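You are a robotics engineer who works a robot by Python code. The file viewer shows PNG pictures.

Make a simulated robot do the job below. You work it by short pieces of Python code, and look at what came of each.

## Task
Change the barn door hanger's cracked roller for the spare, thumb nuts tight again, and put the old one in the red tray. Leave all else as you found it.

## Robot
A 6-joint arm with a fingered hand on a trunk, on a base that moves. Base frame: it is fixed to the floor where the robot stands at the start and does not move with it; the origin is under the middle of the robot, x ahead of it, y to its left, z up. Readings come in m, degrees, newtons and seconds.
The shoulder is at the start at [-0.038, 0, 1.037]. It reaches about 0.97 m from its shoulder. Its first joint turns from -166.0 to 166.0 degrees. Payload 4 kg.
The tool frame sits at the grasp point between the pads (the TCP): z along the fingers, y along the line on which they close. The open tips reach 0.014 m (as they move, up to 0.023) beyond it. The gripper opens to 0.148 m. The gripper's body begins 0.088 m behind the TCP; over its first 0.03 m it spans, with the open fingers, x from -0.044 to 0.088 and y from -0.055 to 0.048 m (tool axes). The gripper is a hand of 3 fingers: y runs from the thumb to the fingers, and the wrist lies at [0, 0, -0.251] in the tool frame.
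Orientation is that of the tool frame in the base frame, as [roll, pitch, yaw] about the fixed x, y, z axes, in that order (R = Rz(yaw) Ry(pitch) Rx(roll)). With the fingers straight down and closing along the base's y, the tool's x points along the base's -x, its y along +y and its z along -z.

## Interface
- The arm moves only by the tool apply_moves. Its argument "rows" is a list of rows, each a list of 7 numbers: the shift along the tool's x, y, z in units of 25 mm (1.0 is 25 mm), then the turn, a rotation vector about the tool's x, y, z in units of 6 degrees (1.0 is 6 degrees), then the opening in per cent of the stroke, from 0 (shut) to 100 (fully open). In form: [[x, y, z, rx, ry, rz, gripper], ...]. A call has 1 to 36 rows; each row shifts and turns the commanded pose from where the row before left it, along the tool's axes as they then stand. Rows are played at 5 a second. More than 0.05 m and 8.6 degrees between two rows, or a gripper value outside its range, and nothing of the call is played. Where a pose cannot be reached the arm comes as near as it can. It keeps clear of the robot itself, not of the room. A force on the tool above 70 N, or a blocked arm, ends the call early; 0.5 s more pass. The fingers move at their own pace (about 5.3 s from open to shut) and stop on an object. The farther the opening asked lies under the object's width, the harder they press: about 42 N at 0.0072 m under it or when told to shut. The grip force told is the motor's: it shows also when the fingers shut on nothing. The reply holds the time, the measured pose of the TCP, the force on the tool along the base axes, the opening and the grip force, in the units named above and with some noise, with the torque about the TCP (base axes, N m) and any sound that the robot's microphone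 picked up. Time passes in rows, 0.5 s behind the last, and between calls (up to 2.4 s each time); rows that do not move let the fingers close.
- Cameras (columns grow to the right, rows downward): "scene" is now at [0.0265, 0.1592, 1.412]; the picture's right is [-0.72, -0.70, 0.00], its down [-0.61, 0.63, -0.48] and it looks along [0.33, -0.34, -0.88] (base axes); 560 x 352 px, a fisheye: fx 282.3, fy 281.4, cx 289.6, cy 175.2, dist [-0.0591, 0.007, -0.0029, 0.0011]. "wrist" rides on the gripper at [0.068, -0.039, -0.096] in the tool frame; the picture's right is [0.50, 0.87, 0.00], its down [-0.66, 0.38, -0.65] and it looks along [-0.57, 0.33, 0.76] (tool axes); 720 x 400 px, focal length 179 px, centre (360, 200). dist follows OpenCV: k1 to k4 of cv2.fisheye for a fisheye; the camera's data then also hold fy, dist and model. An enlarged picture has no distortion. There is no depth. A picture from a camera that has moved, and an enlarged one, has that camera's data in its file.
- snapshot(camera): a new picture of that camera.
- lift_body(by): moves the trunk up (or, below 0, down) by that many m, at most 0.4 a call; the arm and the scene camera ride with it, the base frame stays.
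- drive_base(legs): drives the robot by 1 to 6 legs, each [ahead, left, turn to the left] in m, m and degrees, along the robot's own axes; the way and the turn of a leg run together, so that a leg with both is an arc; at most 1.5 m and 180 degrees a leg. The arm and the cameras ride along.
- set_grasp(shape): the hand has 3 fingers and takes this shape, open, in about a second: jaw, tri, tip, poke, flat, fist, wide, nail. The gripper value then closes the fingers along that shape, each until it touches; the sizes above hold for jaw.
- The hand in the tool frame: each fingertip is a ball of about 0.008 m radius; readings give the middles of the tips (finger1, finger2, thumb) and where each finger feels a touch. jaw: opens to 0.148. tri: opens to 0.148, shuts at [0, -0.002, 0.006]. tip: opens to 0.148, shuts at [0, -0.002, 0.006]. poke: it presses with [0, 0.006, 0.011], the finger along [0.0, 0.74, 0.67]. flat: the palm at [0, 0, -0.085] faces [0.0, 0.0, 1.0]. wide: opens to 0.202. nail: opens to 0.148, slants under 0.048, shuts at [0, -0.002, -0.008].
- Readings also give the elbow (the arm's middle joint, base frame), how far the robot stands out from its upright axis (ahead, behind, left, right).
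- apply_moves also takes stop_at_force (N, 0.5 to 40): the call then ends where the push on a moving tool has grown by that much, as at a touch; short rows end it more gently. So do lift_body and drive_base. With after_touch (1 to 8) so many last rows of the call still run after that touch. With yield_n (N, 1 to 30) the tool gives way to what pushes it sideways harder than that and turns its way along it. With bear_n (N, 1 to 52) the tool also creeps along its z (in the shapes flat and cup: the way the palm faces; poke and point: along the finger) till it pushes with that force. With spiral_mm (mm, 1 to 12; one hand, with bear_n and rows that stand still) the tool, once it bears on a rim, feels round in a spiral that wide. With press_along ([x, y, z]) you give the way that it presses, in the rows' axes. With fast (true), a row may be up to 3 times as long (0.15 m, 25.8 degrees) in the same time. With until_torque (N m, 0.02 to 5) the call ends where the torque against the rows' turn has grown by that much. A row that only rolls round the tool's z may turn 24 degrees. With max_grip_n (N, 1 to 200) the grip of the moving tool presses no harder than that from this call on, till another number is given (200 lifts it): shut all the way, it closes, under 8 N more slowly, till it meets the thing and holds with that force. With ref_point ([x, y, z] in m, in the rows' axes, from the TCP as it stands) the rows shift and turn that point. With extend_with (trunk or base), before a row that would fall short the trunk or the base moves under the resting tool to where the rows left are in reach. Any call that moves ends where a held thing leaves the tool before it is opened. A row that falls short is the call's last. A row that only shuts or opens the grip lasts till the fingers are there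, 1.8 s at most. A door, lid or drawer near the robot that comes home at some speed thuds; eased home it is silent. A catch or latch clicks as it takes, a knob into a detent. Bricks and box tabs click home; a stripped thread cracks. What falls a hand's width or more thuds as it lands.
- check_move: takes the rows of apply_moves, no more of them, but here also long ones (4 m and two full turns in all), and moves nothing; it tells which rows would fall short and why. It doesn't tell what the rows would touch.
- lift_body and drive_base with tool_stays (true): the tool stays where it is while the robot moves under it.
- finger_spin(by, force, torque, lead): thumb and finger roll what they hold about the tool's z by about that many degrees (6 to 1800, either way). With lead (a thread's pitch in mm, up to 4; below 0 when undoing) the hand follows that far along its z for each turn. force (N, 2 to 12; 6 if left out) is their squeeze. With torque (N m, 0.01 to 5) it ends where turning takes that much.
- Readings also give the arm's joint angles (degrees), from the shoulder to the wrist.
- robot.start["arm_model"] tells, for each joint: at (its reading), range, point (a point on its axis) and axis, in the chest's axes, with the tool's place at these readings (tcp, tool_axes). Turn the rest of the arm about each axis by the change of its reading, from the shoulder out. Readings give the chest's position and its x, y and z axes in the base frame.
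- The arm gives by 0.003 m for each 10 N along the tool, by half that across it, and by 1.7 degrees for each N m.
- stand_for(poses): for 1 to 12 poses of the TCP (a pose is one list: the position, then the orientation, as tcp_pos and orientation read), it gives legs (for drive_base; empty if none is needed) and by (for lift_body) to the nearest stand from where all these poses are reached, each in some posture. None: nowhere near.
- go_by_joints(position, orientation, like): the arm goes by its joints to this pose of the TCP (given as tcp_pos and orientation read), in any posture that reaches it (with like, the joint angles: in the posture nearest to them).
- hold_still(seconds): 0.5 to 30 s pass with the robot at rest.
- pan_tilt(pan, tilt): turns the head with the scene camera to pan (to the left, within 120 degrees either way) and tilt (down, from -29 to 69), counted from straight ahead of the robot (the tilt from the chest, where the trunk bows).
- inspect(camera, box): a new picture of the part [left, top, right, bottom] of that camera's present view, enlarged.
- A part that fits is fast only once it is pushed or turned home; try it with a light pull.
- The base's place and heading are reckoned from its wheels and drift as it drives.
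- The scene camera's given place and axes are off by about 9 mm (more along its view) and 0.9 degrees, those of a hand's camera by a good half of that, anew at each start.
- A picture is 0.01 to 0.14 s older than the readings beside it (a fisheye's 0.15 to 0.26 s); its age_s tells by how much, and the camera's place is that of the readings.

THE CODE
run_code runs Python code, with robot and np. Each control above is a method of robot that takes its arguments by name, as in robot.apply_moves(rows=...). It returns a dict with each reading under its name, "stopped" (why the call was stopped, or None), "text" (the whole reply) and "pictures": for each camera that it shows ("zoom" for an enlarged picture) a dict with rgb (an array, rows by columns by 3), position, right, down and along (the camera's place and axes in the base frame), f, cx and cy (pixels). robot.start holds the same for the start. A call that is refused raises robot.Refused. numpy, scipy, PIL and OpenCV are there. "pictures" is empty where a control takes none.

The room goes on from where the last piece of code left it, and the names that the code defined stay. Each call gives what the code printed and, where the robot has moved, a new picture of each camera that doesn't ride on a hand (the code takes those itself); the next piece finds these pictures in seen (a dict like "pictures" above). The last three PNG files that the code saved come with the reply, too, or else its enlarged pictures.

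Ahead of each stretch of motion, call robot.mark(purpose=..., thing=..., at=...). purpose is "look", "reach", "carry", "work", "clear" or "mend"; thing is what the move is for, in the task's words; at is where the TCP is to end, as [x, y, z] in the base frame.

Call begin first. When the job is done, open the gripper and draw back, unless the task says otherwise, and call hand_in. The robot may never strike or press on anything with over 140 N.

Request:
begin()

```text
The code runs in /workdir/runs/start0.
time: 0.0
tcp_pos: [0.2627, -0.3096, 0.9639]
orientation: [180.0, 0.0, 180.0]
wrist_force: [-0.6, 0.5, 0.0]
wrist_torque: [-0.05, 0.01, -0.02]
grip_width: 0.1477
grasp_force: 0.1
shape: jaw
fingertips: [[0.0706, 0.0406, 0.0062], [-0.0709, 0.0401, 0.0057], [-0.0006, -0.0829, 0.0054]]
joint angles: [49.6, 7.6, 0.0, 111.8, 9.9, 54.1, -145.0]
elbow: [0.0863, -0.0658, 1.3844]
trunk travel left (down, up): [-0.188, 0.129]
robot x, y, heading: [-0.0001, 0.0, -0.1]
stands out: [0.346, 0.311, 0.343, 0.401]
chest position: [-0.0665, -0.0002, 1.0443]
chest axes: [[0.9831, 0.0, -0.1831], [0.0, 1.0, 0.0], [0.1831, 0.0, 0.9831]]
head pan, tilt: [-45.7, 61.6]
at 0 s; pictures: scene
```

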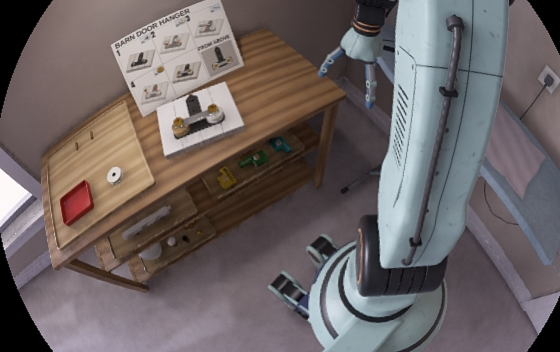

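```python
print(robot.start.keys())
print(robot.start['arm_model'])
from PIL import Image
def save(p,name):
    Image.fromarray(p['rgb']).save(name)
r=robot.inspect(camera='scene',box=[105,0,255,115]); save(r['pictures']['zoom'],'a.png'); print(r['text'])
r=robot.inspect(camera='scene',box=[150,80,250,160]); save(r['pictures']['zoom'],'b.png'); print(r['text'])
r=robot.inspect(camera='scene',box=[30,95,170,255]); save(r['pictures']['zoom'],'c.png'); print(r['text'])
print({k:v for k,v in r['pictures']['zoom'].items() if k!='rgb'})
```

```text
dict_keys(['stopped', 'text', 'time', 'tcp_pos', 'orientation', 'wrist_force', 'wrist_torque', 'grip_width', 'grasp_force', 'shape', 'fingertips', 'joint angles', 'elbow', 'trunk travel left (down, up)', 'robot x, y, heading', 'stands out', 'chest position', 'chest axes', 'head pan, tilt', 'pictures', 'arm_model'])
{'at': [49.62, 7.6, 0.0, 111.81, 9.91, 54.12, -144.98], 'range': [[-164.0, 164.0], [-84.0, 118.0], [0.0, 0.0], [2.0, 147.0], [-164.0, 164.0], [-115.0, 115.0], [-172.0, 172.0]], 'point': [[0.03, 0.0, -0.1675], [0.03, 0.0, 0.0], [0.0396, -0.0113, 0.1113], [0.0865, -0.0664, 0.3661], [0.161, -0.154, 0.3449], [0.2937, -0.31, 0.2295], [0.3065, -0.31, 0.1607]], 'axis': [[0.0, 0.0, -1.0], [0.7617, 0.6479, 0.0], [0.0, 0.0, 0.0], [0.7617, 0.6479, 0.0], [0.5644, -0.6636, -0.491], [0.8051, 0.5739, 0.1499], [0.1831, 0.0, -0.9831]], 'slides': [False, False, False, False, False, False, False], 'tcp': [0.3396, -0.31, -0.0169], 'tool_axes': [[-0.9831, 0.0, -0.1831], [0.0, 1.0, 0.0], [0.1831, 0.0, -0.9831]]}
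2.24 times; it has an f, cx and cy of its own
4.53 times; it has an f, cx and cy of its own
1.81 times; it has an f, cx and cy of its own
{'position': array([0.0265, 0.1592, 1.412 ]), 'right': array([-0.7156, -0.6986,  0.    ]), 'down': array([-0.6144,  0.6293, -0.4759]), 'along': array([ 0.3324, -0.3405, -0.8795]), 'f': 510.2, 'cx': 792.8, 'cy': 280.5, 'age_s': 0.226}
at 0 s; pictures: a.png, b.png, c.png
```

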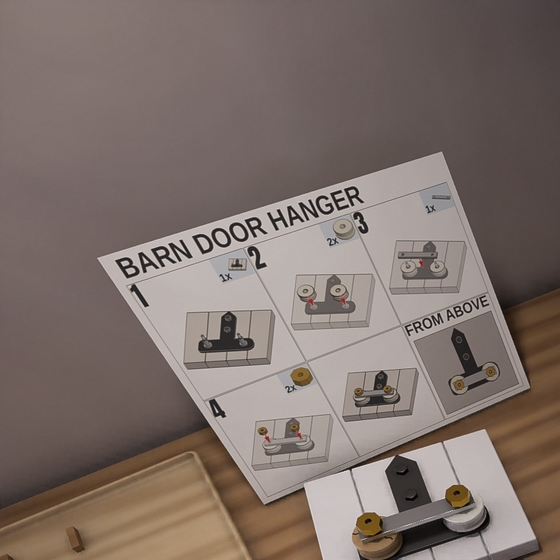

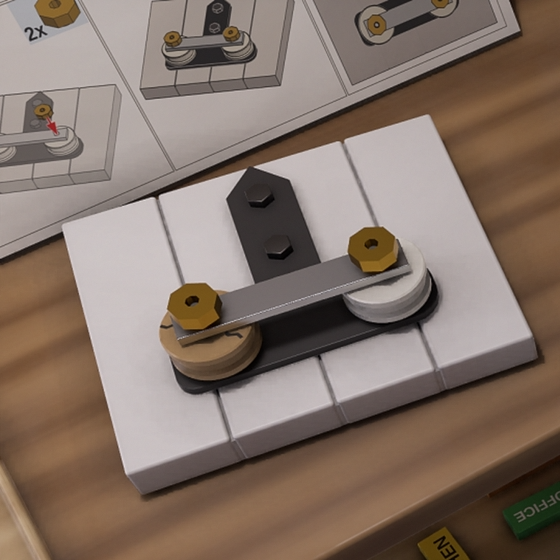

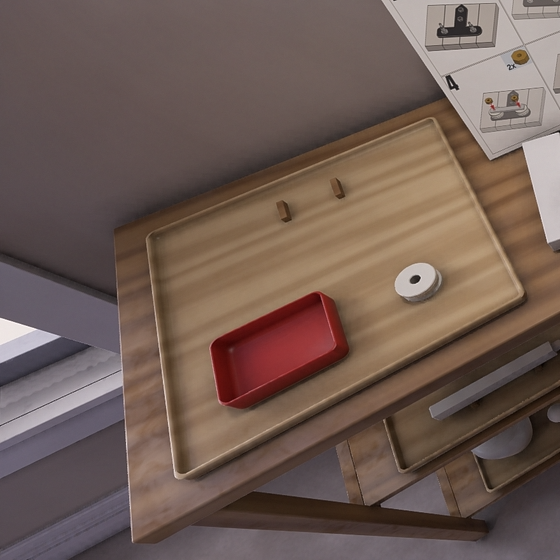

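```python
r=robot.inspect(camera='scene',box=[160,90,230,150]); save(r['pictures']['zoom'],'a.png'); print(r['text']); Z0=r['pictures']['zoom']
print({k:v for k,v in Z0.items() if k!='rgb'})
r=robot.inspect(camera='scene',box=[150,10,230,70]); save(r['pictures']['zoom'],'b.png'); print(r['text'])
r=robot.inspect(camera='scene',box=[115,40,205,110]); save(r['pictures']['zoom'],'c.png'); print(r['text'])
S0=robot.start['pictures']['scene']
print({k:v for k,v in S0.items() if k!='rgb'})
```

```text
6.44 times; it has an f, cx and cy of its own
{'position': array([0.0265, 0.1592, 1.412 ]), 'right': array([-0.7156, -0.6986,  0.    ]), 'down': array([-0.6144,  0.6293, -0.4759]), 'along': array([ 0.3324, -0.3405, -0.8795]), 'f': 1818.0, 'cx': 951.4, 'cy': 676.8, 'age_s': 0.226}
4.62 times; it has an f, cx and cy of its own
3.84 times; it has an f, cx and cy of its own
{'position': array([0.0265, 0.1592, 1.412 ]), 'right': array([-0.7156, -0.6986,  0.    ]), 'down': array([-0.6144,  0.6293, -0.4759]), 'along': array([ 0.3324, -0.3405, -0.8795]), 'f': 282.3, 'cx': 289.6, 'cy': 175.2, 'fy': 281.4, 'dist': array([-0.0591,  0.007 , -0.0029,  0.0011]), 'model': 'fisheye', 'age_s': 0.226}
at 0 s; pictures: a.png, b.png, c.png
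```

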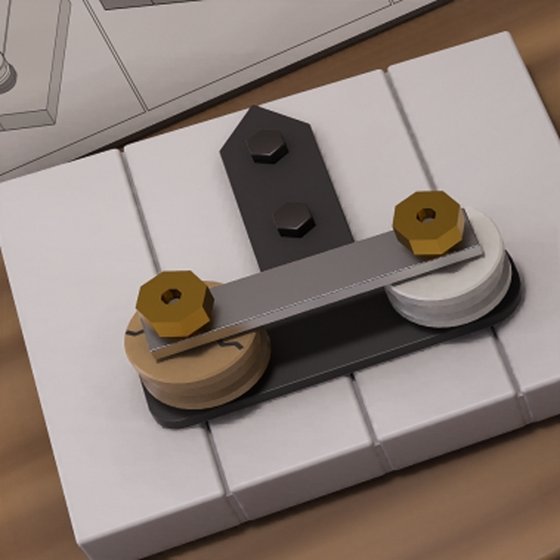

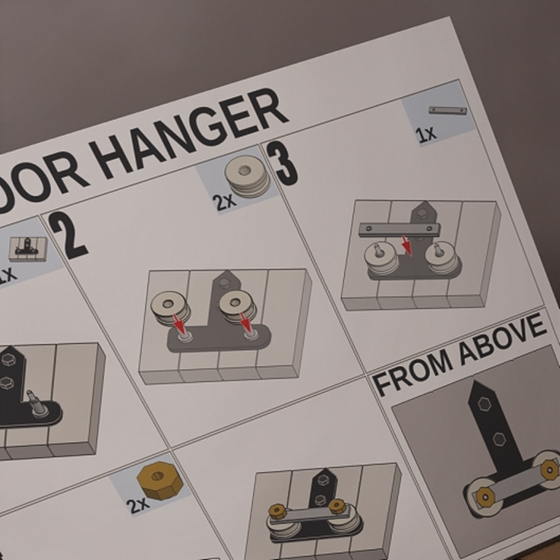

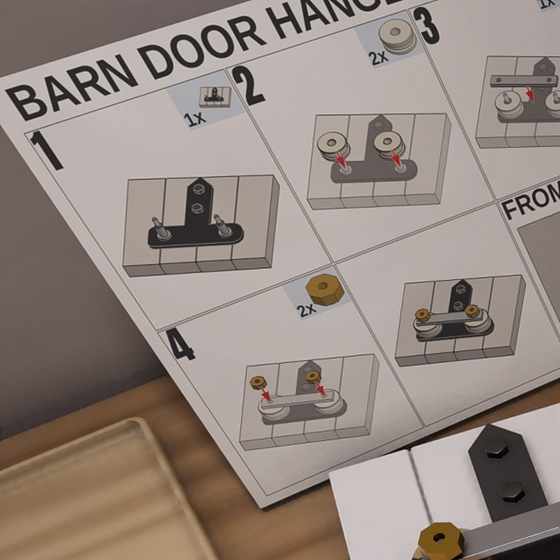

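```python
r=robot.inspect(camera='scene',box=[90,150,140,200]); save(r['pictures']['zoom'],'a.png'); print(r['text']); Z1=r['pictures']['zoom']
r=robot.inspect(camera='scene',box=[60,115,110,165]); save(r['pictures']['zoom'],'b.png'); print(r['text']); Z2=r['pictures']['zoom']
r=robot.snapshot(camera='wrist'); W0=r['pictures']['wrist']; save(W0,'c.png'); print(r['text'])
print({k:v for k,v in W0.items() if k!='rgb'})
```

```text
6.64 times; it has an f, cx and cy of its own
4.93 times; it has an f, cx and cy of its own
taken
{'position': array([ 0.194 , -0.3491,  1.061 ]), 'right': array([-0.5012,  0.8653,  0.0012]), 'down': array([0.6556, 0.3789, 0.6531]), 'along': array([ 0.5647,  0.3281, -0.7572]), 'f': 179.1, 'cx': 360.0, 'cy': 200.0, 'age_s': 0.038}
at 0 s; pictures: a.png, b.png, c.png
```

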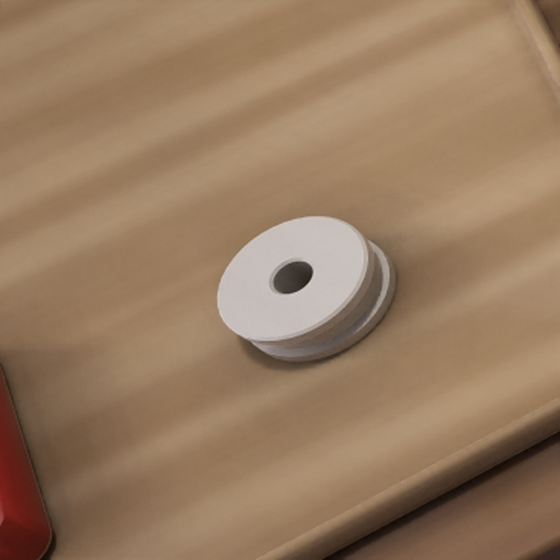

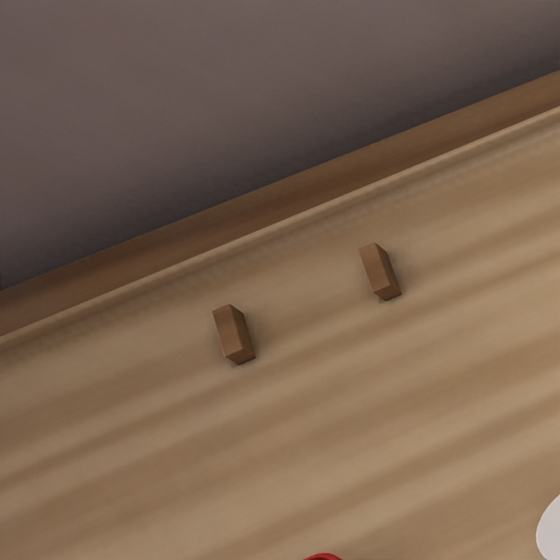

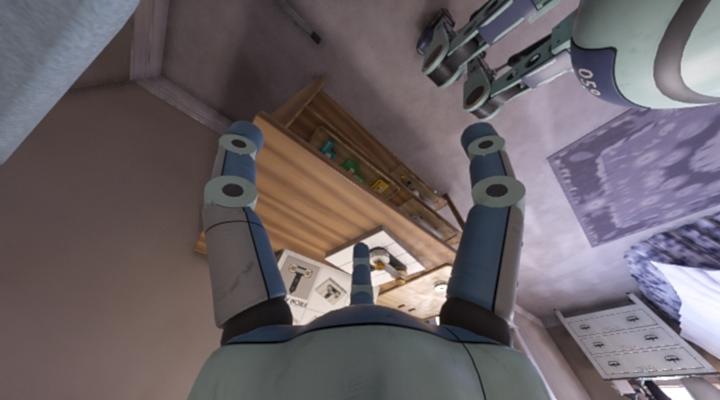

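```python
import cv2
from scipy.spatial.transform import Rotation as Rot
def ray(p,u,v):
    if p.get('model')=='fisheye':
        K=np.array([[p['f'],0,p['cx']],[0,p['fy'],p['cy']],[0,0,1.]])
        x,y=cv2.fisheye.undistortPoints(np.array([[[u,v]]],float),K,np.array(p['dist'],float)).ravel()
    else:
        x,y=(u-p['cx'])/p['f'],(v-p['cy'])/p.get('fy',p['f'])
    d=np.array(p['along'])+x*np.array(p['right'])+y*np.array(p['down'])
    return np.array(p['position'],float),d/np.linalg.norm(d)
def onz(p,u,v,z):
    o,d=ray(p,u,v); return o+d*(z-o[2])/d[2]
def tri(*obs):
    A=np.zeros((3,3));b=np.zeros(3);rs=[]
    for p,u,v in obs:
        o,d=ray(p,u,v);M=np.eye(3)-np.outer(d,d);A+=M;b+=M@o;rs.append((o,M))
    x=np.linalg.solve(A,b)
    return x,[float(np.linalg.norm(M@(x-o))) for o,M in rs]
def proj(p,X):
    d=np.array(X,float)-p['position'];x,y,z=d@p['right'],d@p['down'],d@p['along']
    if p.get('model')=='fisheye':
        K=np.array([[p['f'],0,p['cx']],[0,p['fy'],p['cy']],[0,0,1.]])
        return cv2.fisheye.distortPoints(np.array([[[x/z,y/z]]]),K,np.array(p['dist'],float)).ravel()
    return np.array([p['cx']+p['f']*x/z,p['cy']+p.get('fy',p['f'])*y/z])
def zoom(cam,box,name=None):
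    r=robot.inspect(camera=cam,box=[int(round(b)) for b in box]); p=r['pictures']['zoom']
    if name: save(p,name)
    return p
np.set_printoptions(precision=4,suppress=True)
WZ0=zoom('wrist',[320,210,460,320],'a.png')
WZ1=zoom('wrist',[180,60,400,280],'b.png')
SZ3=zoom('scene',[220,15,360,135],'c.png')
print(WZ0['rgb'].shape)
```

```text
(400, 720, 3)
at 0 s; pictures: a.png, b.png, c.png
```

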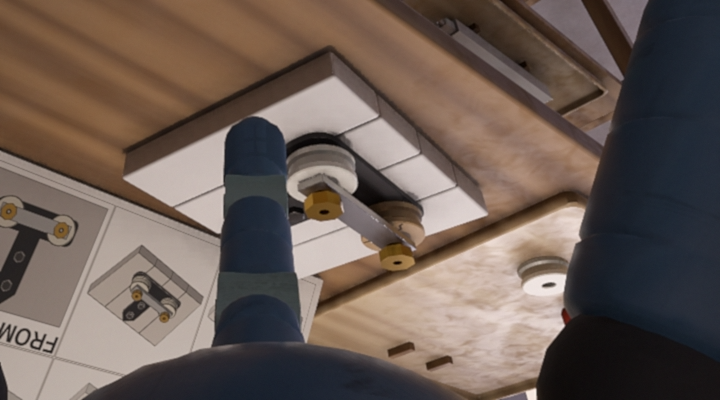

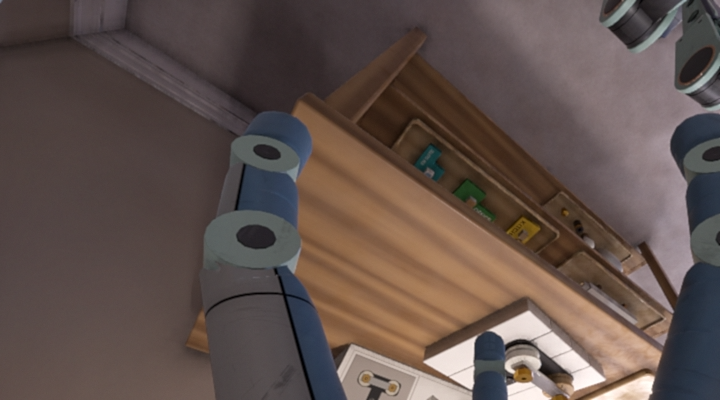

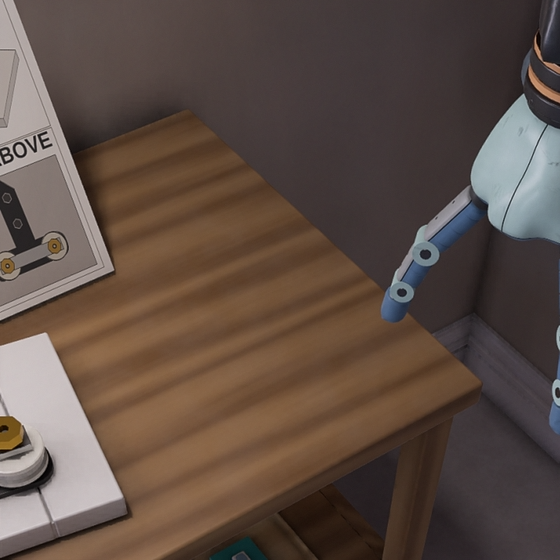

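```python
nL=tri((Z0,171,297),(WZ0,397,263)); nR=tri((Z0,426,215),(WZ0,323,211)); sp=tri((Z1,292,277),(WZ0,549,285))
print(nL,nR,sp, np.linalg.norm(nL[0]-nR[0]))
print('corner',tri((SZ3,481,384),(WZ1,302,97)))
print('far corner',tri((SZ3,190,111),(WZ1,187,348)))
print('board corner near right top',tri((SZ3,126,501),(WZ0,333,75)))
print('board corner near right bottom',tri((SZ3,129,516),(WZ0,330,50)))
print('board corner far right top',tri((SZ3,46,333),(WZ0,124,178)))
print('blocks',tri((Z2,376,267),(WZ0,402,349)),tri((Z2,230,330),(WZ0,440,363)))
for z in [0.72,0.74]:
  print([onz(S0,*uv,z) for uv in [(347,95),(268,29),(52,268),(40,155),(76,203)]])
print(proj(S0,[0.2627+0.0709,-0.3096+0.0401,0.9639-0.0057]),proj(SZ3,[0.2627+0.0709,-0.3096+0.0401,0.9639-0.0057]))
```

```text
(array([0.6078, 0.0294, 0.8152]), [0.0045249764198397715, 0.0045249764198396015]) (array([ 0.5671, -0.073 ,  0.8157]), [0.004490759743983294, 0.004490759743983325]) (array([0.6609, 0.29  , 0.7595]), [0.005533635187444133, 0.005533635187444285]) 0.11021740581921677
corner (array([ 0.3513, -0.4502,  0.7498]), [0.0026087633327824323, 0.0026087633327823655])
far corner (array([ 0.8604, -0.5483,  0.7509]), [0.003112597190244058, 0.0031125971902443814])
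board corner near right top (array([ 0.4782, -0.1177,  0.764 ]), [0.0013369299223200556, 0.0013369299223197654])
board corner near right bottom (array([ 0.4786, -0.118 ,  0.7414]), [0.0022312544852487732, 0.0022312544852489576])
board corner far right top (array([ 0.6791, -0.1943,  0.7663]), [0.00445678732674035, 0.0044567873267403225])
blocks (array([0.9262, 0.3028, 0.7457]), [0.008929716004395091, 0.008929716004395195]) (array([0.941 , 0.3816, 0.7457]), [0.008724433489678047, 0.008724433489678168])
[array([ 0.3679, -0.4778,  0.72  ]), array([ 0.8936, -0.5871,  0.72  ]), array([0.613 , 0.7089, 0.72  ]), array([1.1616, 0.5996, 0.72  ]), array([0.7385, 0.4837, 0.72  ])]
[array([ 0.358 , -0.4594,  0.74  ]), array([ 0.8686, -0.5655,  0.74  ]), array([0.5961, 0.693 , 0.74  ]), array([1.1287, 0.5869, 0.74  ]), array([0.7179, 0.4744, 0.74  ])]
[322.4544  75.5903] [395.2737 313.7148]
at 0 s; pictures: none, as the robot has not moved
```

```python
SB=zoom('scene',[240,180,460,352],'a.png')
WB=zoom('wrist',[400,0,720,178],'b.png')
def pose(p,yaw): return [float(p[0]),float(p[1]),float(p[2]),180,0,yaw]
for yaw in [180,90,-90,0]:
    P=[pose((0.608,0.029,0.81),yaw-21.7),pose((0.567,-0.073,0.81),yaw-21.7),pose((0.661,0.29,0.76),yaw-21.7),pose((0.72,0.47,0.77),yaw-21.7)]
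    print(yaw,robot.stand_for(poses=P)['text'])
    print(yaw,robot.stand_for(poses=P+[pose((0.934,0.342,0.77),yaw-11)])['text'])
```

```text
180 legs: [[0.225, 0.225, 0.0]]
by: 0.0
180 legs: [[0.3, 0.45, 0.0]]
by: 0.0
90 legs: [[0.225, 0.225, 0.0]]
by: 0.0
90 legs: [[0.3, 0.45, 0.0]]
by: 0.0
-90 legs: [[0.225, 0.225, 0.0]]
by: 0.0
-90 legs: [[0.3, 0.525, 0.0], [0.0, 0.0, 60.0]]
by: 0.0
0 legs: [[0.225, 0.225, 0.0]]
by: 0.0
0 legs: [[0.3, 0.45, 0.0]]
by: 0.0
at 0 s; pictures: scene, a.png, b.png
```

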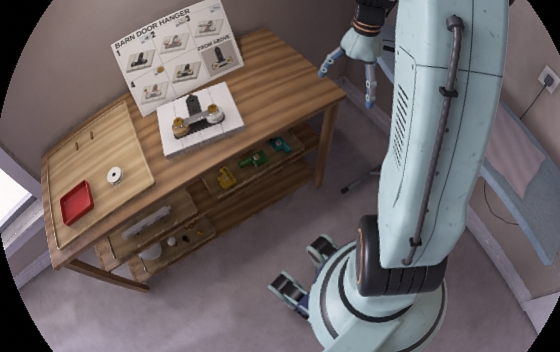

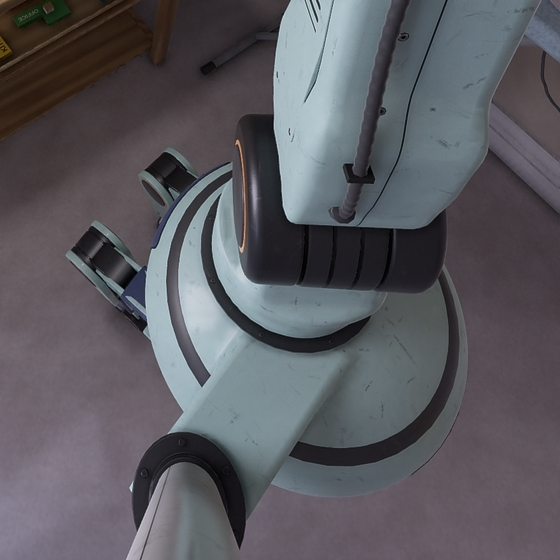

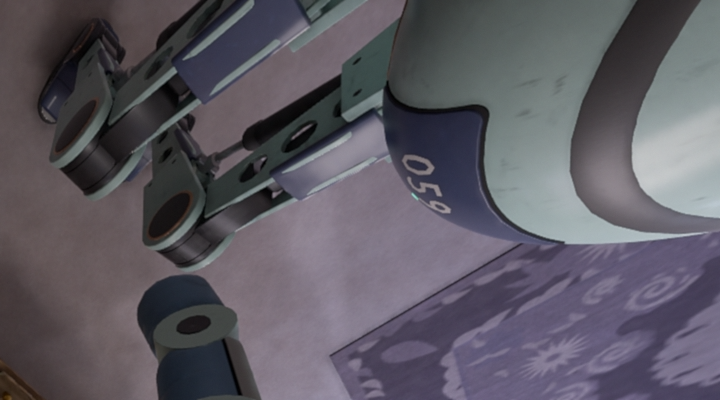

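```python
print(tri((SB,102,258),(WB,188,225)),tri((SB,168,178),(WB,96,148)))
print(tri((SB,66,255),(WB,195,268)))
# bench leg foot
print('leg',onz(SB,156,64,0), onz(S0,149,289,0), onz(S0,318,187,0))
n=np.array([0.979,-0.205])
for p in [onz(SB,156,64,0), onz(S0,149,289,0)]: print(p[:2]@n)
print(np.array([0.3,0.45])@n, np.array([0.225,0.225])@n)
am=robot.start['arm_model']
def fk(q,chest_p,chest_ax):
    T=np.eye(4);pts=[]
    for i in range(7):
        a=np.array(am['axis'][i]);p=np.array(am['point'][i])
        pts.append((T@np.r_[p,1])[:3])
        if np.linalg.norm(a)<.5: continue
        R=Rot.from_rotvec(a/np.linalg.norm(a)*np.radians(q[i]-am['at'][i])).as_matrix()
        M=np.eye(4);M[:3,:3]=R;M[:3,3]=p-R@p;T=T@M
    C=np.array(chest_ax).T
    tcp=(T@np.r_[am['tcp'],1])[:3];Rt=T[:3,:3]@np.array(am['tool_axes']).T
    return C@tcp+chest_p,C@Rt,[C@p+chest_p for p in pts]
s=robot.start
print(fk(s['joint angles'],np.array(s['chest position']),s['chest axes']))
print('chest front', onz(WB if False else S0,310,300,0.8), onz(S0,325,262,0.8))
```

```text
(array([0.1006, 0.1   , 0.3539]), [0.0014565277782418544, 0.0014565277782418987]) (array([ 0.1072, -0.1023,  0.366 ]), [0.000579060157278171, 0.0005790601572781637])
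(array([0.1443, 0.1438, 0.3887]), [0.004550852879215478, 0.004550852879215485])
leg [ 0.393  -0.4319  0.    ] [0.614  0.6481 0.    ] [ 0.3941 -0.4445  0.    ]
0.4732803285364163
0.4682524548444081
0.20144999999999996 0.17415
(array([ 0.2644, -0.3102,  0.9655]), array([[-1.    , -0.0008,  0.0002],
       [-0.0008,  1.    , -0.0004],
       [-0.0002, -0.0004, -1.    ]]), [array([-0.0677, -0.0002,  0.8741]), array([-0.037 , -0.0002,  1.0388]), array([-0.0072, -0.0115,  1.1465]), array([ 0.0856, -0.0666,  1.3884]), array([ 0.155 , -0.1542,  1.3539]), array([ 0.2644, -0.3101,  1.2162]), array([ 0.2644, -0.3102,  1.1462])])
chest front [0.0153 0.1086 0.8   ] [0.0504 0.0235 0.8   ]
at 0 s; pictures: none, as the robot has not moved
```

```python
robot.mark(purpose='reach',thing='barn door hanger',at=[0.50,-0.055,0.964])
r=robot.drive_base(legs=[[0.272,0.332,-12]])
print(r['text']); last=r
print(r['pictures'].keys())
```

```text
time: 7.7
tcp_pos: [0.4842, -0.0742, 0.9645]
orientation: [180.0, 0.1, 168.5]
wrist_force: [0.1, 0.0, 0.4]
wrist_torque: [0.0, 0.02, -0.01]
grip_width: 0.1477
grasp_force: 0.1
shape: jaw
fingertips: [[0.0706, 0.0406, 0.0062], [-0.0709, 0.0401, 0.0057], [-0.0006, -0.0829, 0.0054]]
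joint angles: [49.6, 7.6, 0.0, 111.8, 9.9, 54.1, -145.0]
elbow: [0.3584, 0.1995, 1.3845]
trunk travel left (down, up): [-0.188, 0.129]
robot x, y, heading: [0.2878, 0.2825, -11.7]
stands out: [0.346, 0.311, 0.343, 0.401]
chest position: [0.221, 0.2959, 1.0422]
chest axes: [[0.9633, -0.1963, -0.1831], [0.1997, 0.9799, 0.0], [0.1794, -0.0366, 0.9831]]
head pan, tilt: [-45.7, 61.6]
stops so far: 1
stopped in leg 1: the robot was blocked (the scanner: something stands in the base's way); the commanded pose is now the measured one
dict_keys([])
at 8 s; pictures: scene
```

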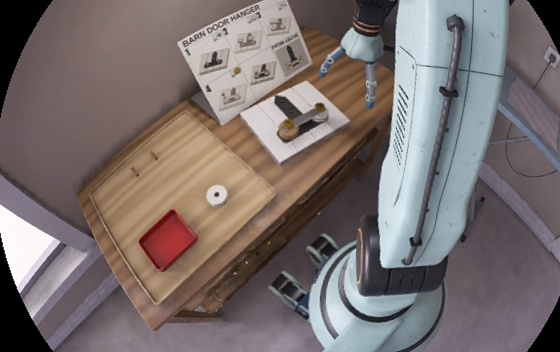

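```python
S1=seen['scene']
SZa=zoom('scene',[268,88,338,158],'a.png')
r=robot.snapshot(camera='wrist'); W1=r['pictures']['wrist']; save(W1,'b.png')
c=proj(W1,(nL[0]+nR[0])/2);print(c)
W1z=zoom('wrist',[c[0]-90,c[1]-50,c[0]+90,c[1]+50],'c.png')
print({k:v for k,v in W1.items() if k!='rgb'})
print(r.keys())
```

```text
[369.3776 192.0602]
{'position': array([ 0.4107, -0.0981,  1.0586]), 'right': array([-0.3181,  0.948 , -0.0005]), 'down': array([0.7174, 0.2411, 0.6537]), 'along': array([ 0.6198,  0.2076, -0.7568]), 'f': 179.1, 'cx': 360.0, 'cy': 200.0, 'age_s': 0.02}
dict_keys(['stopped', 'text', 'taken', 'pictures'])
at 8 s; pictures: a.png, b.png, c.png
```

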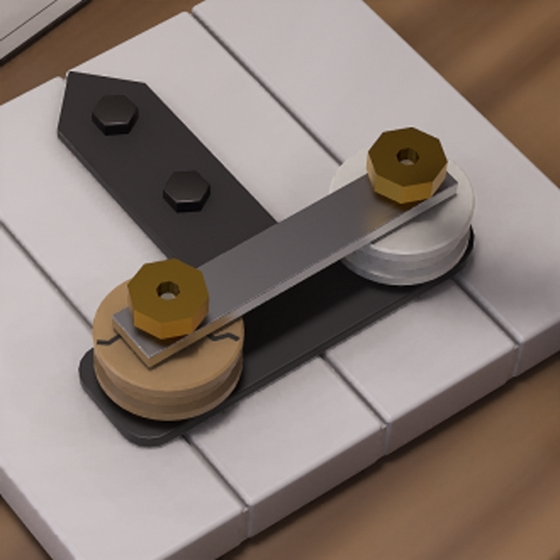

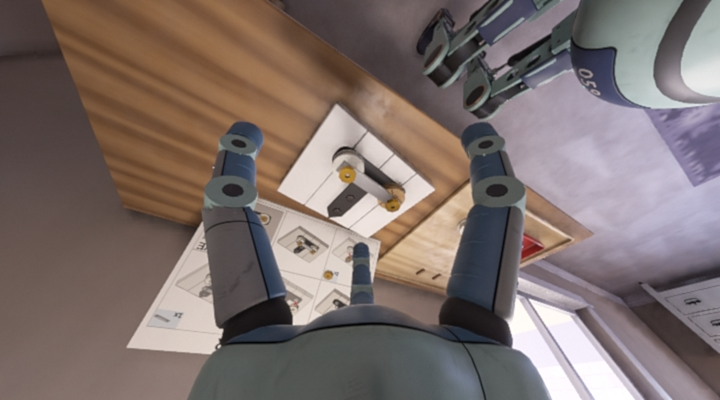

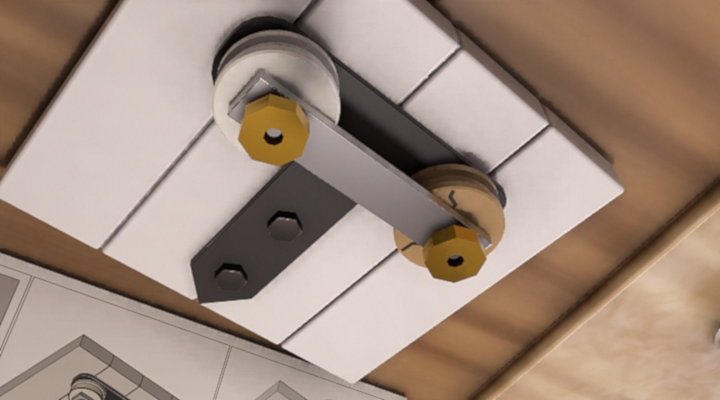

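```python
FT=[np.array(t) for t in last['fingertips']]
def toolR(o): return Rot.from_euler('xyz',o,degrees=True).as_matrix()
R1=toolR(last['orientation']);P1=np.array(last['tcp_pos'])
print('cam in tool',R1.T@(W1['position']-P1),R1.T@W1['right'],R1.T@W1['down'],R1.T@W1['along'])
R0=toolR(s['orientation']);P0=np.array(s['tcp_pos'])
print('cam in tool',R0.T@(W0['position']-P0),R0.T@W0['right'],R0.T@W0['down'],R0.T@W0['along'])
FZ=[]
for i,t in enumerate(FT):
    c=proj(W1,P1+R1@t);print(c)
    p=zoom('wrist',[c[0]-90,c[1]-40,c[0]+90,c[1]+60]);FZ.append(p)
    im=p['rgb'].copy();uv=proj(p,P1+R1@t);print(uv,p['position'],p['along'])
    cv2.circle(im,(int(uv[0]),int(uv[1])),3,(255,0,0),-1)
    Image.fromarray(im).save('abc'[i]+'.png')
```

```text
cam in tool [ 0.0671 -0.0381 -0.0942] [ 0.5007  0.8655 -0.0004] [-0.6561  0.3793 -0.6526] [-0.5646  0.327   0.7578]
cam in tool [ 0.0687 -0.0395 -0.0971] [ 0.5012  0.8653 -0.0012] [-0.6556  0.3789 -0.6531] [-0.5647  0.3281  0.7572]
[485.2333 131.8571]
[360.9332 159.4286] [ 0.4107 -0.0981  1.0586] [ 0.6198  0.2076 -0.7568]
[358.5304 254.9533]
[358.1217 159.8134] [ 0.4107 -0.0981  1.0586] [ 0.6198  0.2076 -0.7568]
[228.4922 132.0245]
[361.9689 160.0982] [ 0.4107 -0.0981  1.0586] [ 0.6198  0.2076 -0.7568]
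at 8 s; pictures: a.png, b.png, c.png
```

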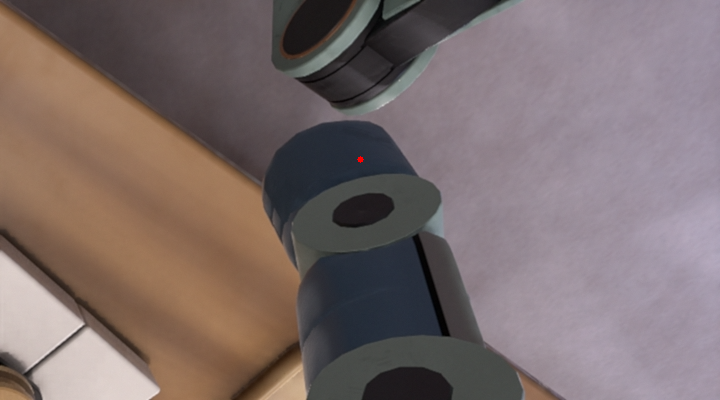

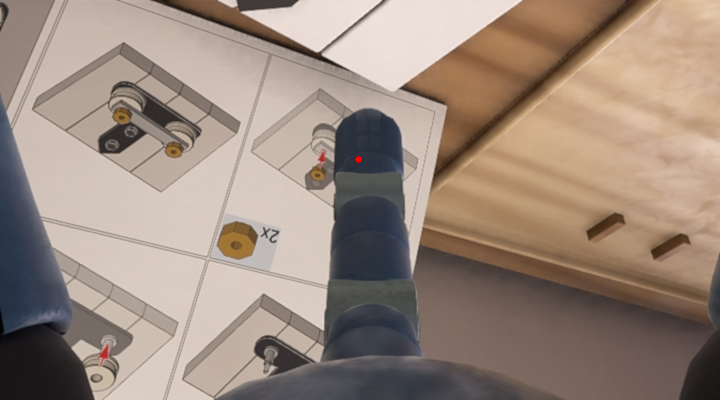

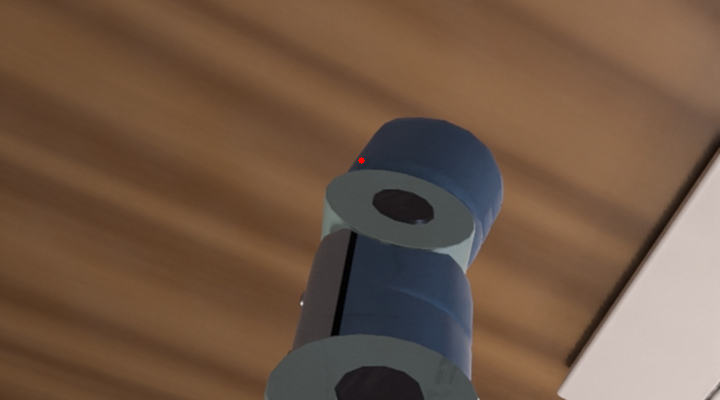

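```python
def wz(X,name=None,half=60,base=None):
    base=base or robot.snapshot(camera='wrist')['pictures']['wrist']
    c=proj(base,X);h=half*400/720
    c=[min(max(c[0],half),720-half),min(max(c[1],h),400-h)]
    return zoom('wrist',[c[0]-half,c[1]-h,c[0]+half,c[1]+h],name)
def sz(X,name=None,half=40):
    base=robot.snapshot(camera='scene')['pictures']['scene']
    c=proj(base,X)
    return zoom('scene',[c[0]-half,c[1]-half,c[0]+half,c[1]+half],name)
def crop(p,box,k,name,marks=()):
    x0,y0,x1,y1=[int(b) for b in box]
    im=cv2.resize(p['rgb'][y0:y1,x0:x1],None,fx=k,fy=k,interpolation=cv2.INTER_CUBIC)
    q=dict(p);q['rgb']=im;q['f']=p['f']*k;q['cx']=(p['cx']-x0)*k;q['cy']=(p['cy']-y0)*k
    if name: Image.fromarray(im).save(name)
    return q
W1R=zoom('wrist',[300,142,420,209]); W1L=zoom('wrist',[320,165,440,232])
print(W1R['f'],W1R['cx'],W1R['cy'])
W1Rc=crop(W1R,[160,10,440,290],3,'a.png'); W1Lc=crop(W1L,[300,70,580,350],3,'b.png')
SZac=crop(SZa,[60,60,510,460],2,'c.png')
```

```text
1069.3 360.0 346.3
at 8 s; pictures: a.png, b.png, c.png
```

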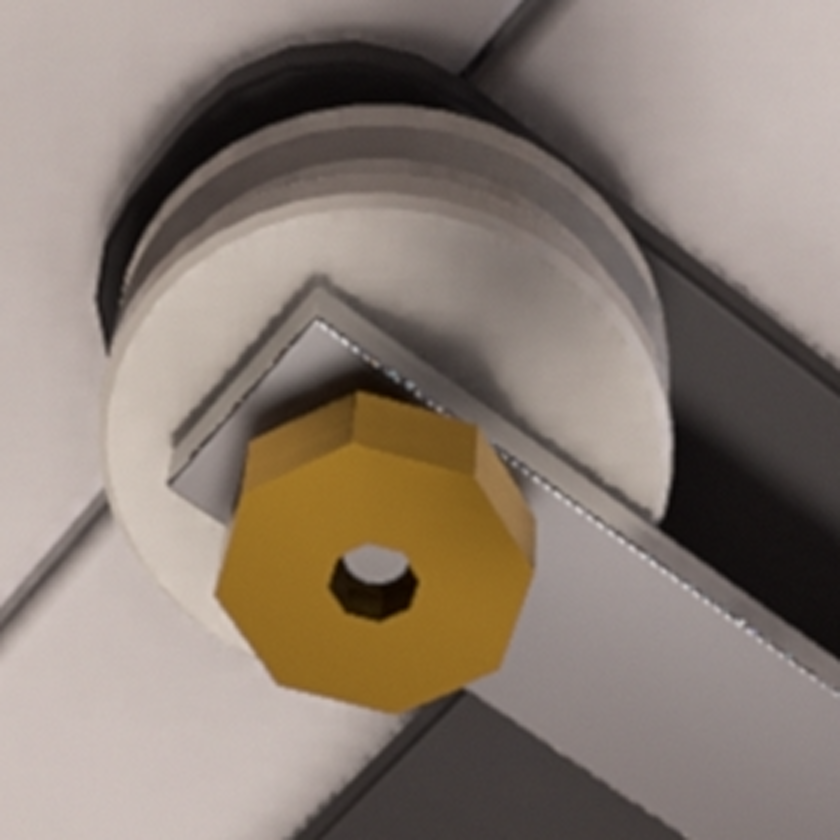

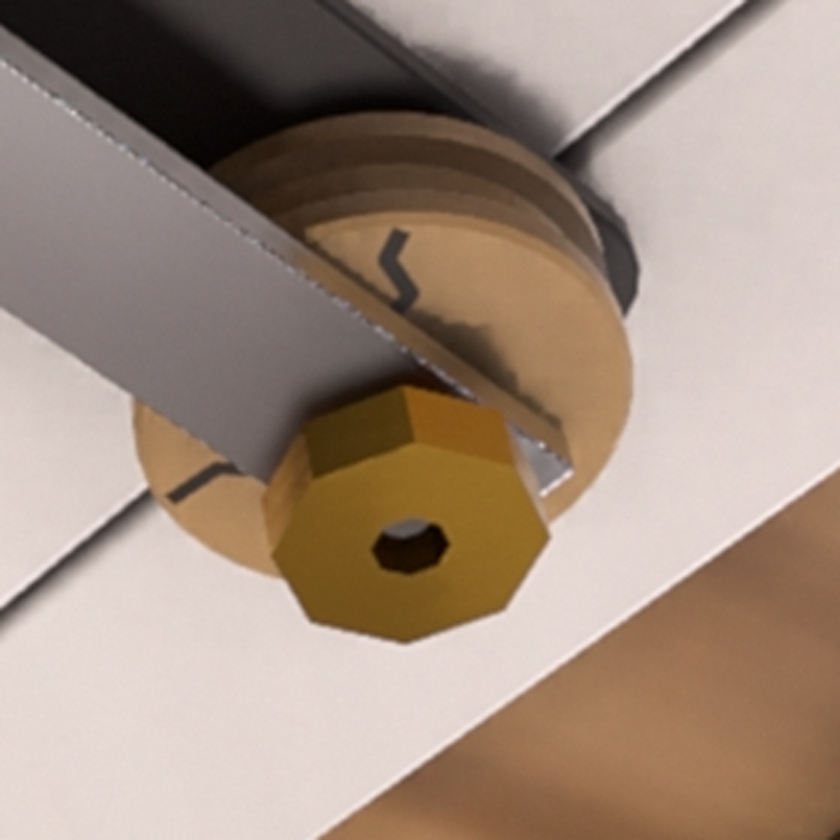

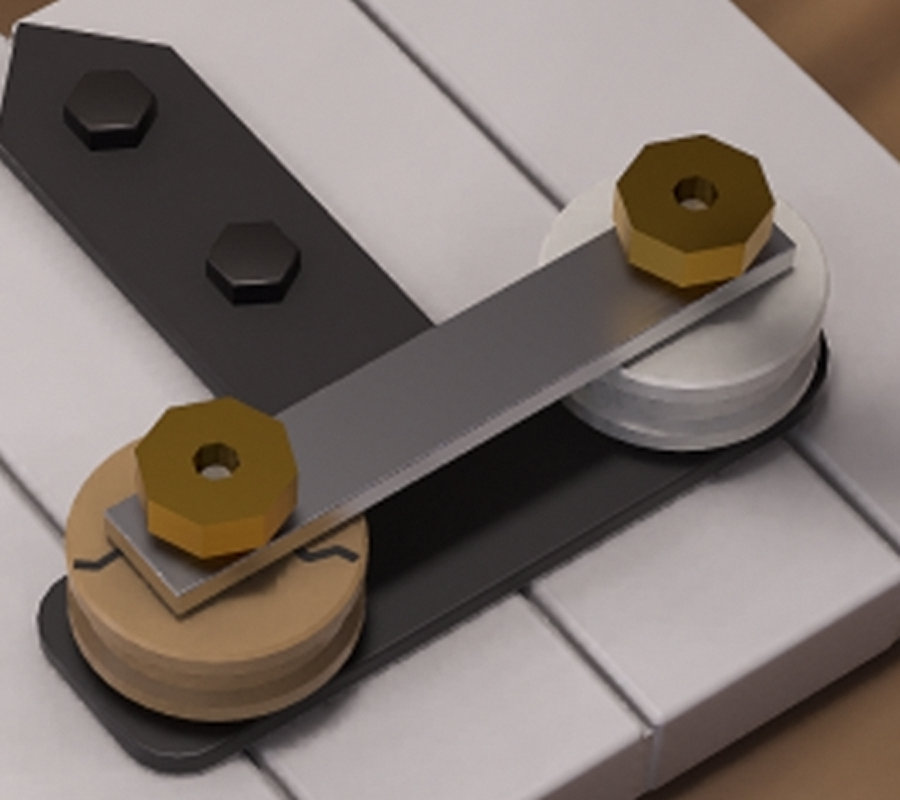

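```python
from scipy.optimize import least_squares
PAR={} # name -> [value, prior, sigma]
def par(n,v,sg):
    v=np.atleast_1d(np.array(v,float)); PAR[n]=[v.copy(),v.copy(),np.ones_like(v)*np.array(sg,float)]
par('w',[0]*6,[.004]*3+[.008]*3); par('s',[0]*6,[.006,.006,.01]+[.012]*3)
OBS=[] # functions V->residuals
def camtrue(p,cam,key,V=None):
    V=V or {k:v[0] for k,v in PAR.items()}
    R=np.array([p['right'],p['down'],p['along']]).T
    U,_,Vt=np.linalg.svd(R);R=U@Vt
    e=V[cam]; o=p['position']+R@e[:3]; R=R@Rot.from_rotvec(e[3:]).as_matrix()
    if key and key in V:
        e=V[key]; o=o+e[:3]; R=Rot.from_rotvec(e[3:]).as_matrix()@R
    q=dict(p);q['position']=o;q['right'],q['down'],q['along']=R.T
    return q
def projn(q,X):
    d=np.atleast_2d(X)-q['position'];z=d@q['along']
    return np.c_[q['cx']+q['f']*(d@q['right'])/z,q['cy']+q['f']*(d@q['down'])/z]
def obs(p,cam,key,fn,uv,sg=2.,tag=''):
    if key not in PAR: par(key,[0]*6,[.0007]*3+[.0015]*3)
    p={k:v for k,v in p.items() if k!='rgb'};uv=np.array(uv,float).reshape(-1,2)
    OBS.append((key+':'+tag,lambda V:((projn(camtrue(p,cam,key,V),fn(V))-uv)/sg).ravel()))
def solve(show=()):
    names=list(PAR);x0=np.concatenate([PAR[n][0] for n in names]);pr=np.concatenate([PAR[n][1] for n in names]);sg=np.concatenate([PAR[n][2] for n in names])
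    idx=np.cumsum([0]+[len(PAR[n][0]) for n in names])
    def un(x): return {n:x[idx[i]:idx[i+1]] for i,n in enumerate(names)}
    def f(y):
        V=un(pr+y*sg); return np.concatenate([y]+[o(V) for _,o in OBS])
    r=least_squares(f,(x0-pr)/sg,loss='soft_l1',f_scale=2.,max_nfev=30)
    V=un(pr+r.x*sg);sd=un(np.sqrt(np.diag(np.linalg.inv(r.jac.T@r.jac)))*sg)
    for n in names: PAR[n][0]=V[n]
    print({t:round(float(np.sqrt(np.mean(o(V)**2))),1) for t,o in OBS})
    for n in show: print(n,V[n],'+-',sd[n])
    return V
def octa(c,a,r,ks,dz=0): 
    t=a+np.array(ks)*np.pi/4; return np.c_[c[0]+r*np.cos(t),c[1]+r*np.sin(t),np.full(len(t),c[2]+dz)]
def ks_of(p,cam,key,uv,z,a=None,cen=None):
    q=camtrue(p,cam,key);X=np.array([onz(q,u,v,z) for u,v in uv]);c=X.mean(0) if cen is None else cen
    t=np.arctan2(X[:,1]-c[1],X[:,0]-c[0])
    if a is None: a=np.angle(np.exp(8j*t).mean())/8
    return np.round((t-a)/(np.pi/4)).astype(int),a,c,np.linalg.norm(X-c,axis=1)
Rw=[(354,442),(474,475),(535,566),(499,669),(397,714),(279,685),(216,593),(247,484)]
Lw=[(414,441),(513,466),(550,537),(505,609),(406,644),(311,621),(273,553),(315,477)]
Rs=[(704,134),(756,154),(775,203),(744,245),(684,253),(634,232),(615,185),(646,143)]
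Ls=[(228,396),(283,422),(298,471),(266,517),(203,527),(148,501),(134,448),(167,405)]
kRw,aR,c,rr=ks_of(W1Rc,'w',None,Rw,.815);print(aR,c,rr)
kLw,aL,c,rr=ks_of(W1Lc,'w',None,Lw,.815);print(aL,c,rr)
kRs,_,c,rr=ks_of(SZac,'s',None,Rs,.815,aR);print(c,rr)
kLs,_,c,rr=ks_of(SZac,'s',None,Ls,.815,aL);print(c,rr)
par('R',[.567,-.073],.05);par('L',[.608,.029],.05);par('zn',.815,.05);par('aR',aR,.5);par('aL',aL,.5);par('rn',.015,.01);par('hn',.01,.01)
par('zb',.80,.05);par('bar',[.014,.011,.005],.01) # overhang, half width, thickness
def nut(V,s,ks,bot=False): return octa(np.r_[V[s],V['zn']],V['a'+s][0],V['rn'][0],ks,-V['hn'][0] if bot else 0)
def barc(V,lst):
    u=V['L']-V['R'];u=u/np.linalg.norm(u);w=np.array([u[1],-u[0]]);o,h,t=V['bar']
    return np.array([np.r_[(V['L']+o*u if e=='L' else V['R']-o*u)+(h*w if f=='f' else -h*w),V['zb'][0]-(t if b=='b' else 0)] for e,f,b in lst])
obs(W1Rc,'w','w1',lambda V:np.r_[nut(V,'R',kRw),nut(V,'R',kRw[[0,1,7]],1),barc(V,['Rnt','Rft','Rnb','Rfb'])],Rw+[(357,391),(475,425),(251,437),(317,320),(169,484),(320,286),(174,448)],2,'R')
obs(W1Lc,'w','w1',lambda V:np.r_[nut(V,'L',kLw),nut(V,'L',kLw[[0,1,7]],1),barc(V,['Lnt','Lnb'])],Lw+[(405,384),(500,409),(305,421),(573,469),(563,426)],2,'L')
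obs(SZac,'s','s1',lambda V:np.r_[nut(V,'R',kRs),nut(V,'R',kRs[[4,3]],1),nut(V,'L',kLs),nut(V,'L',kLs[[4,3]],1),barc(V,['Lnt','Lft','Rnt','Lnb','Rnb'])],Rs+[(684,288),(740,279)]+Ls+[(203,560),(266,548),(178,597),(106,513),(794,246),(180,617),(793,267)],1.5,'all')
V=solve(['w','s','R','L','zn','rn','hn','zb','bar','aR','aL']);print(np.linalg.norm(V['L']-V['R']))
for i in range(3): crop(FZ[i],[240,90,520,300],3,'abc'[i]+'.png')
```

```text
-0.3789325611475704 [ 0.5684 -0.0666  0.815 ] [0.0144 0.0143 0.0145 0.0146 0.0147 0.0148 0.0145 0.0148]
-0.3762052410565154 [0.6074 0.0323 0.815 ] [0.0144 0.0143 0.0144 0.0145 0.0145 0.0144 0.0142 0.0144]
[ 0.5696 -0.0762  0.815 ] [0.0151 0.0156 0.0151 0.0153 0.0149 0.0152 0.0151 0.0152]
[0.6108 0.0261 0.815 ] [0.0151 0.0151 0.015  0.0157 0.0153 0.0153 0.0151 0.0156]
{'w1:R': 1.2, 'w1:L': 0.8, 's1:all': 1.0}
w [-0.0011  0.0004 -0.0025  0.0004  0.001   0.0016] +- [0.0039 0.0037 0.0039 0.0047 0.0054 0.0054]
s [-0.0032  0.0037  0.0101 -0.0023 -0.0008 -0.0061] +- [0.0052 0.0052 0.0095 0.0058 0.0058 0.0063]
R [ 0.5711 -0.0671] +- [0.0047 0.004 ]
L [0.611  0.0343] +- [0.005 0.004]
zn [0.8114] +- [0.0062]
rn [0.0148] +- [0.0003]
hn [0.0092] +- [0.0002]
zb [0.7972] +- [0.0064]
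bar [0.0165 0.0116 0.0063] +- [0.0003 0.0002 0.0003]
aR [-0.3735] +- [0.0077]
aL [-0.373] +- [0.0079]
0.10892928374183038
at 8 s; pictures: a.png, b.png, c.png
```

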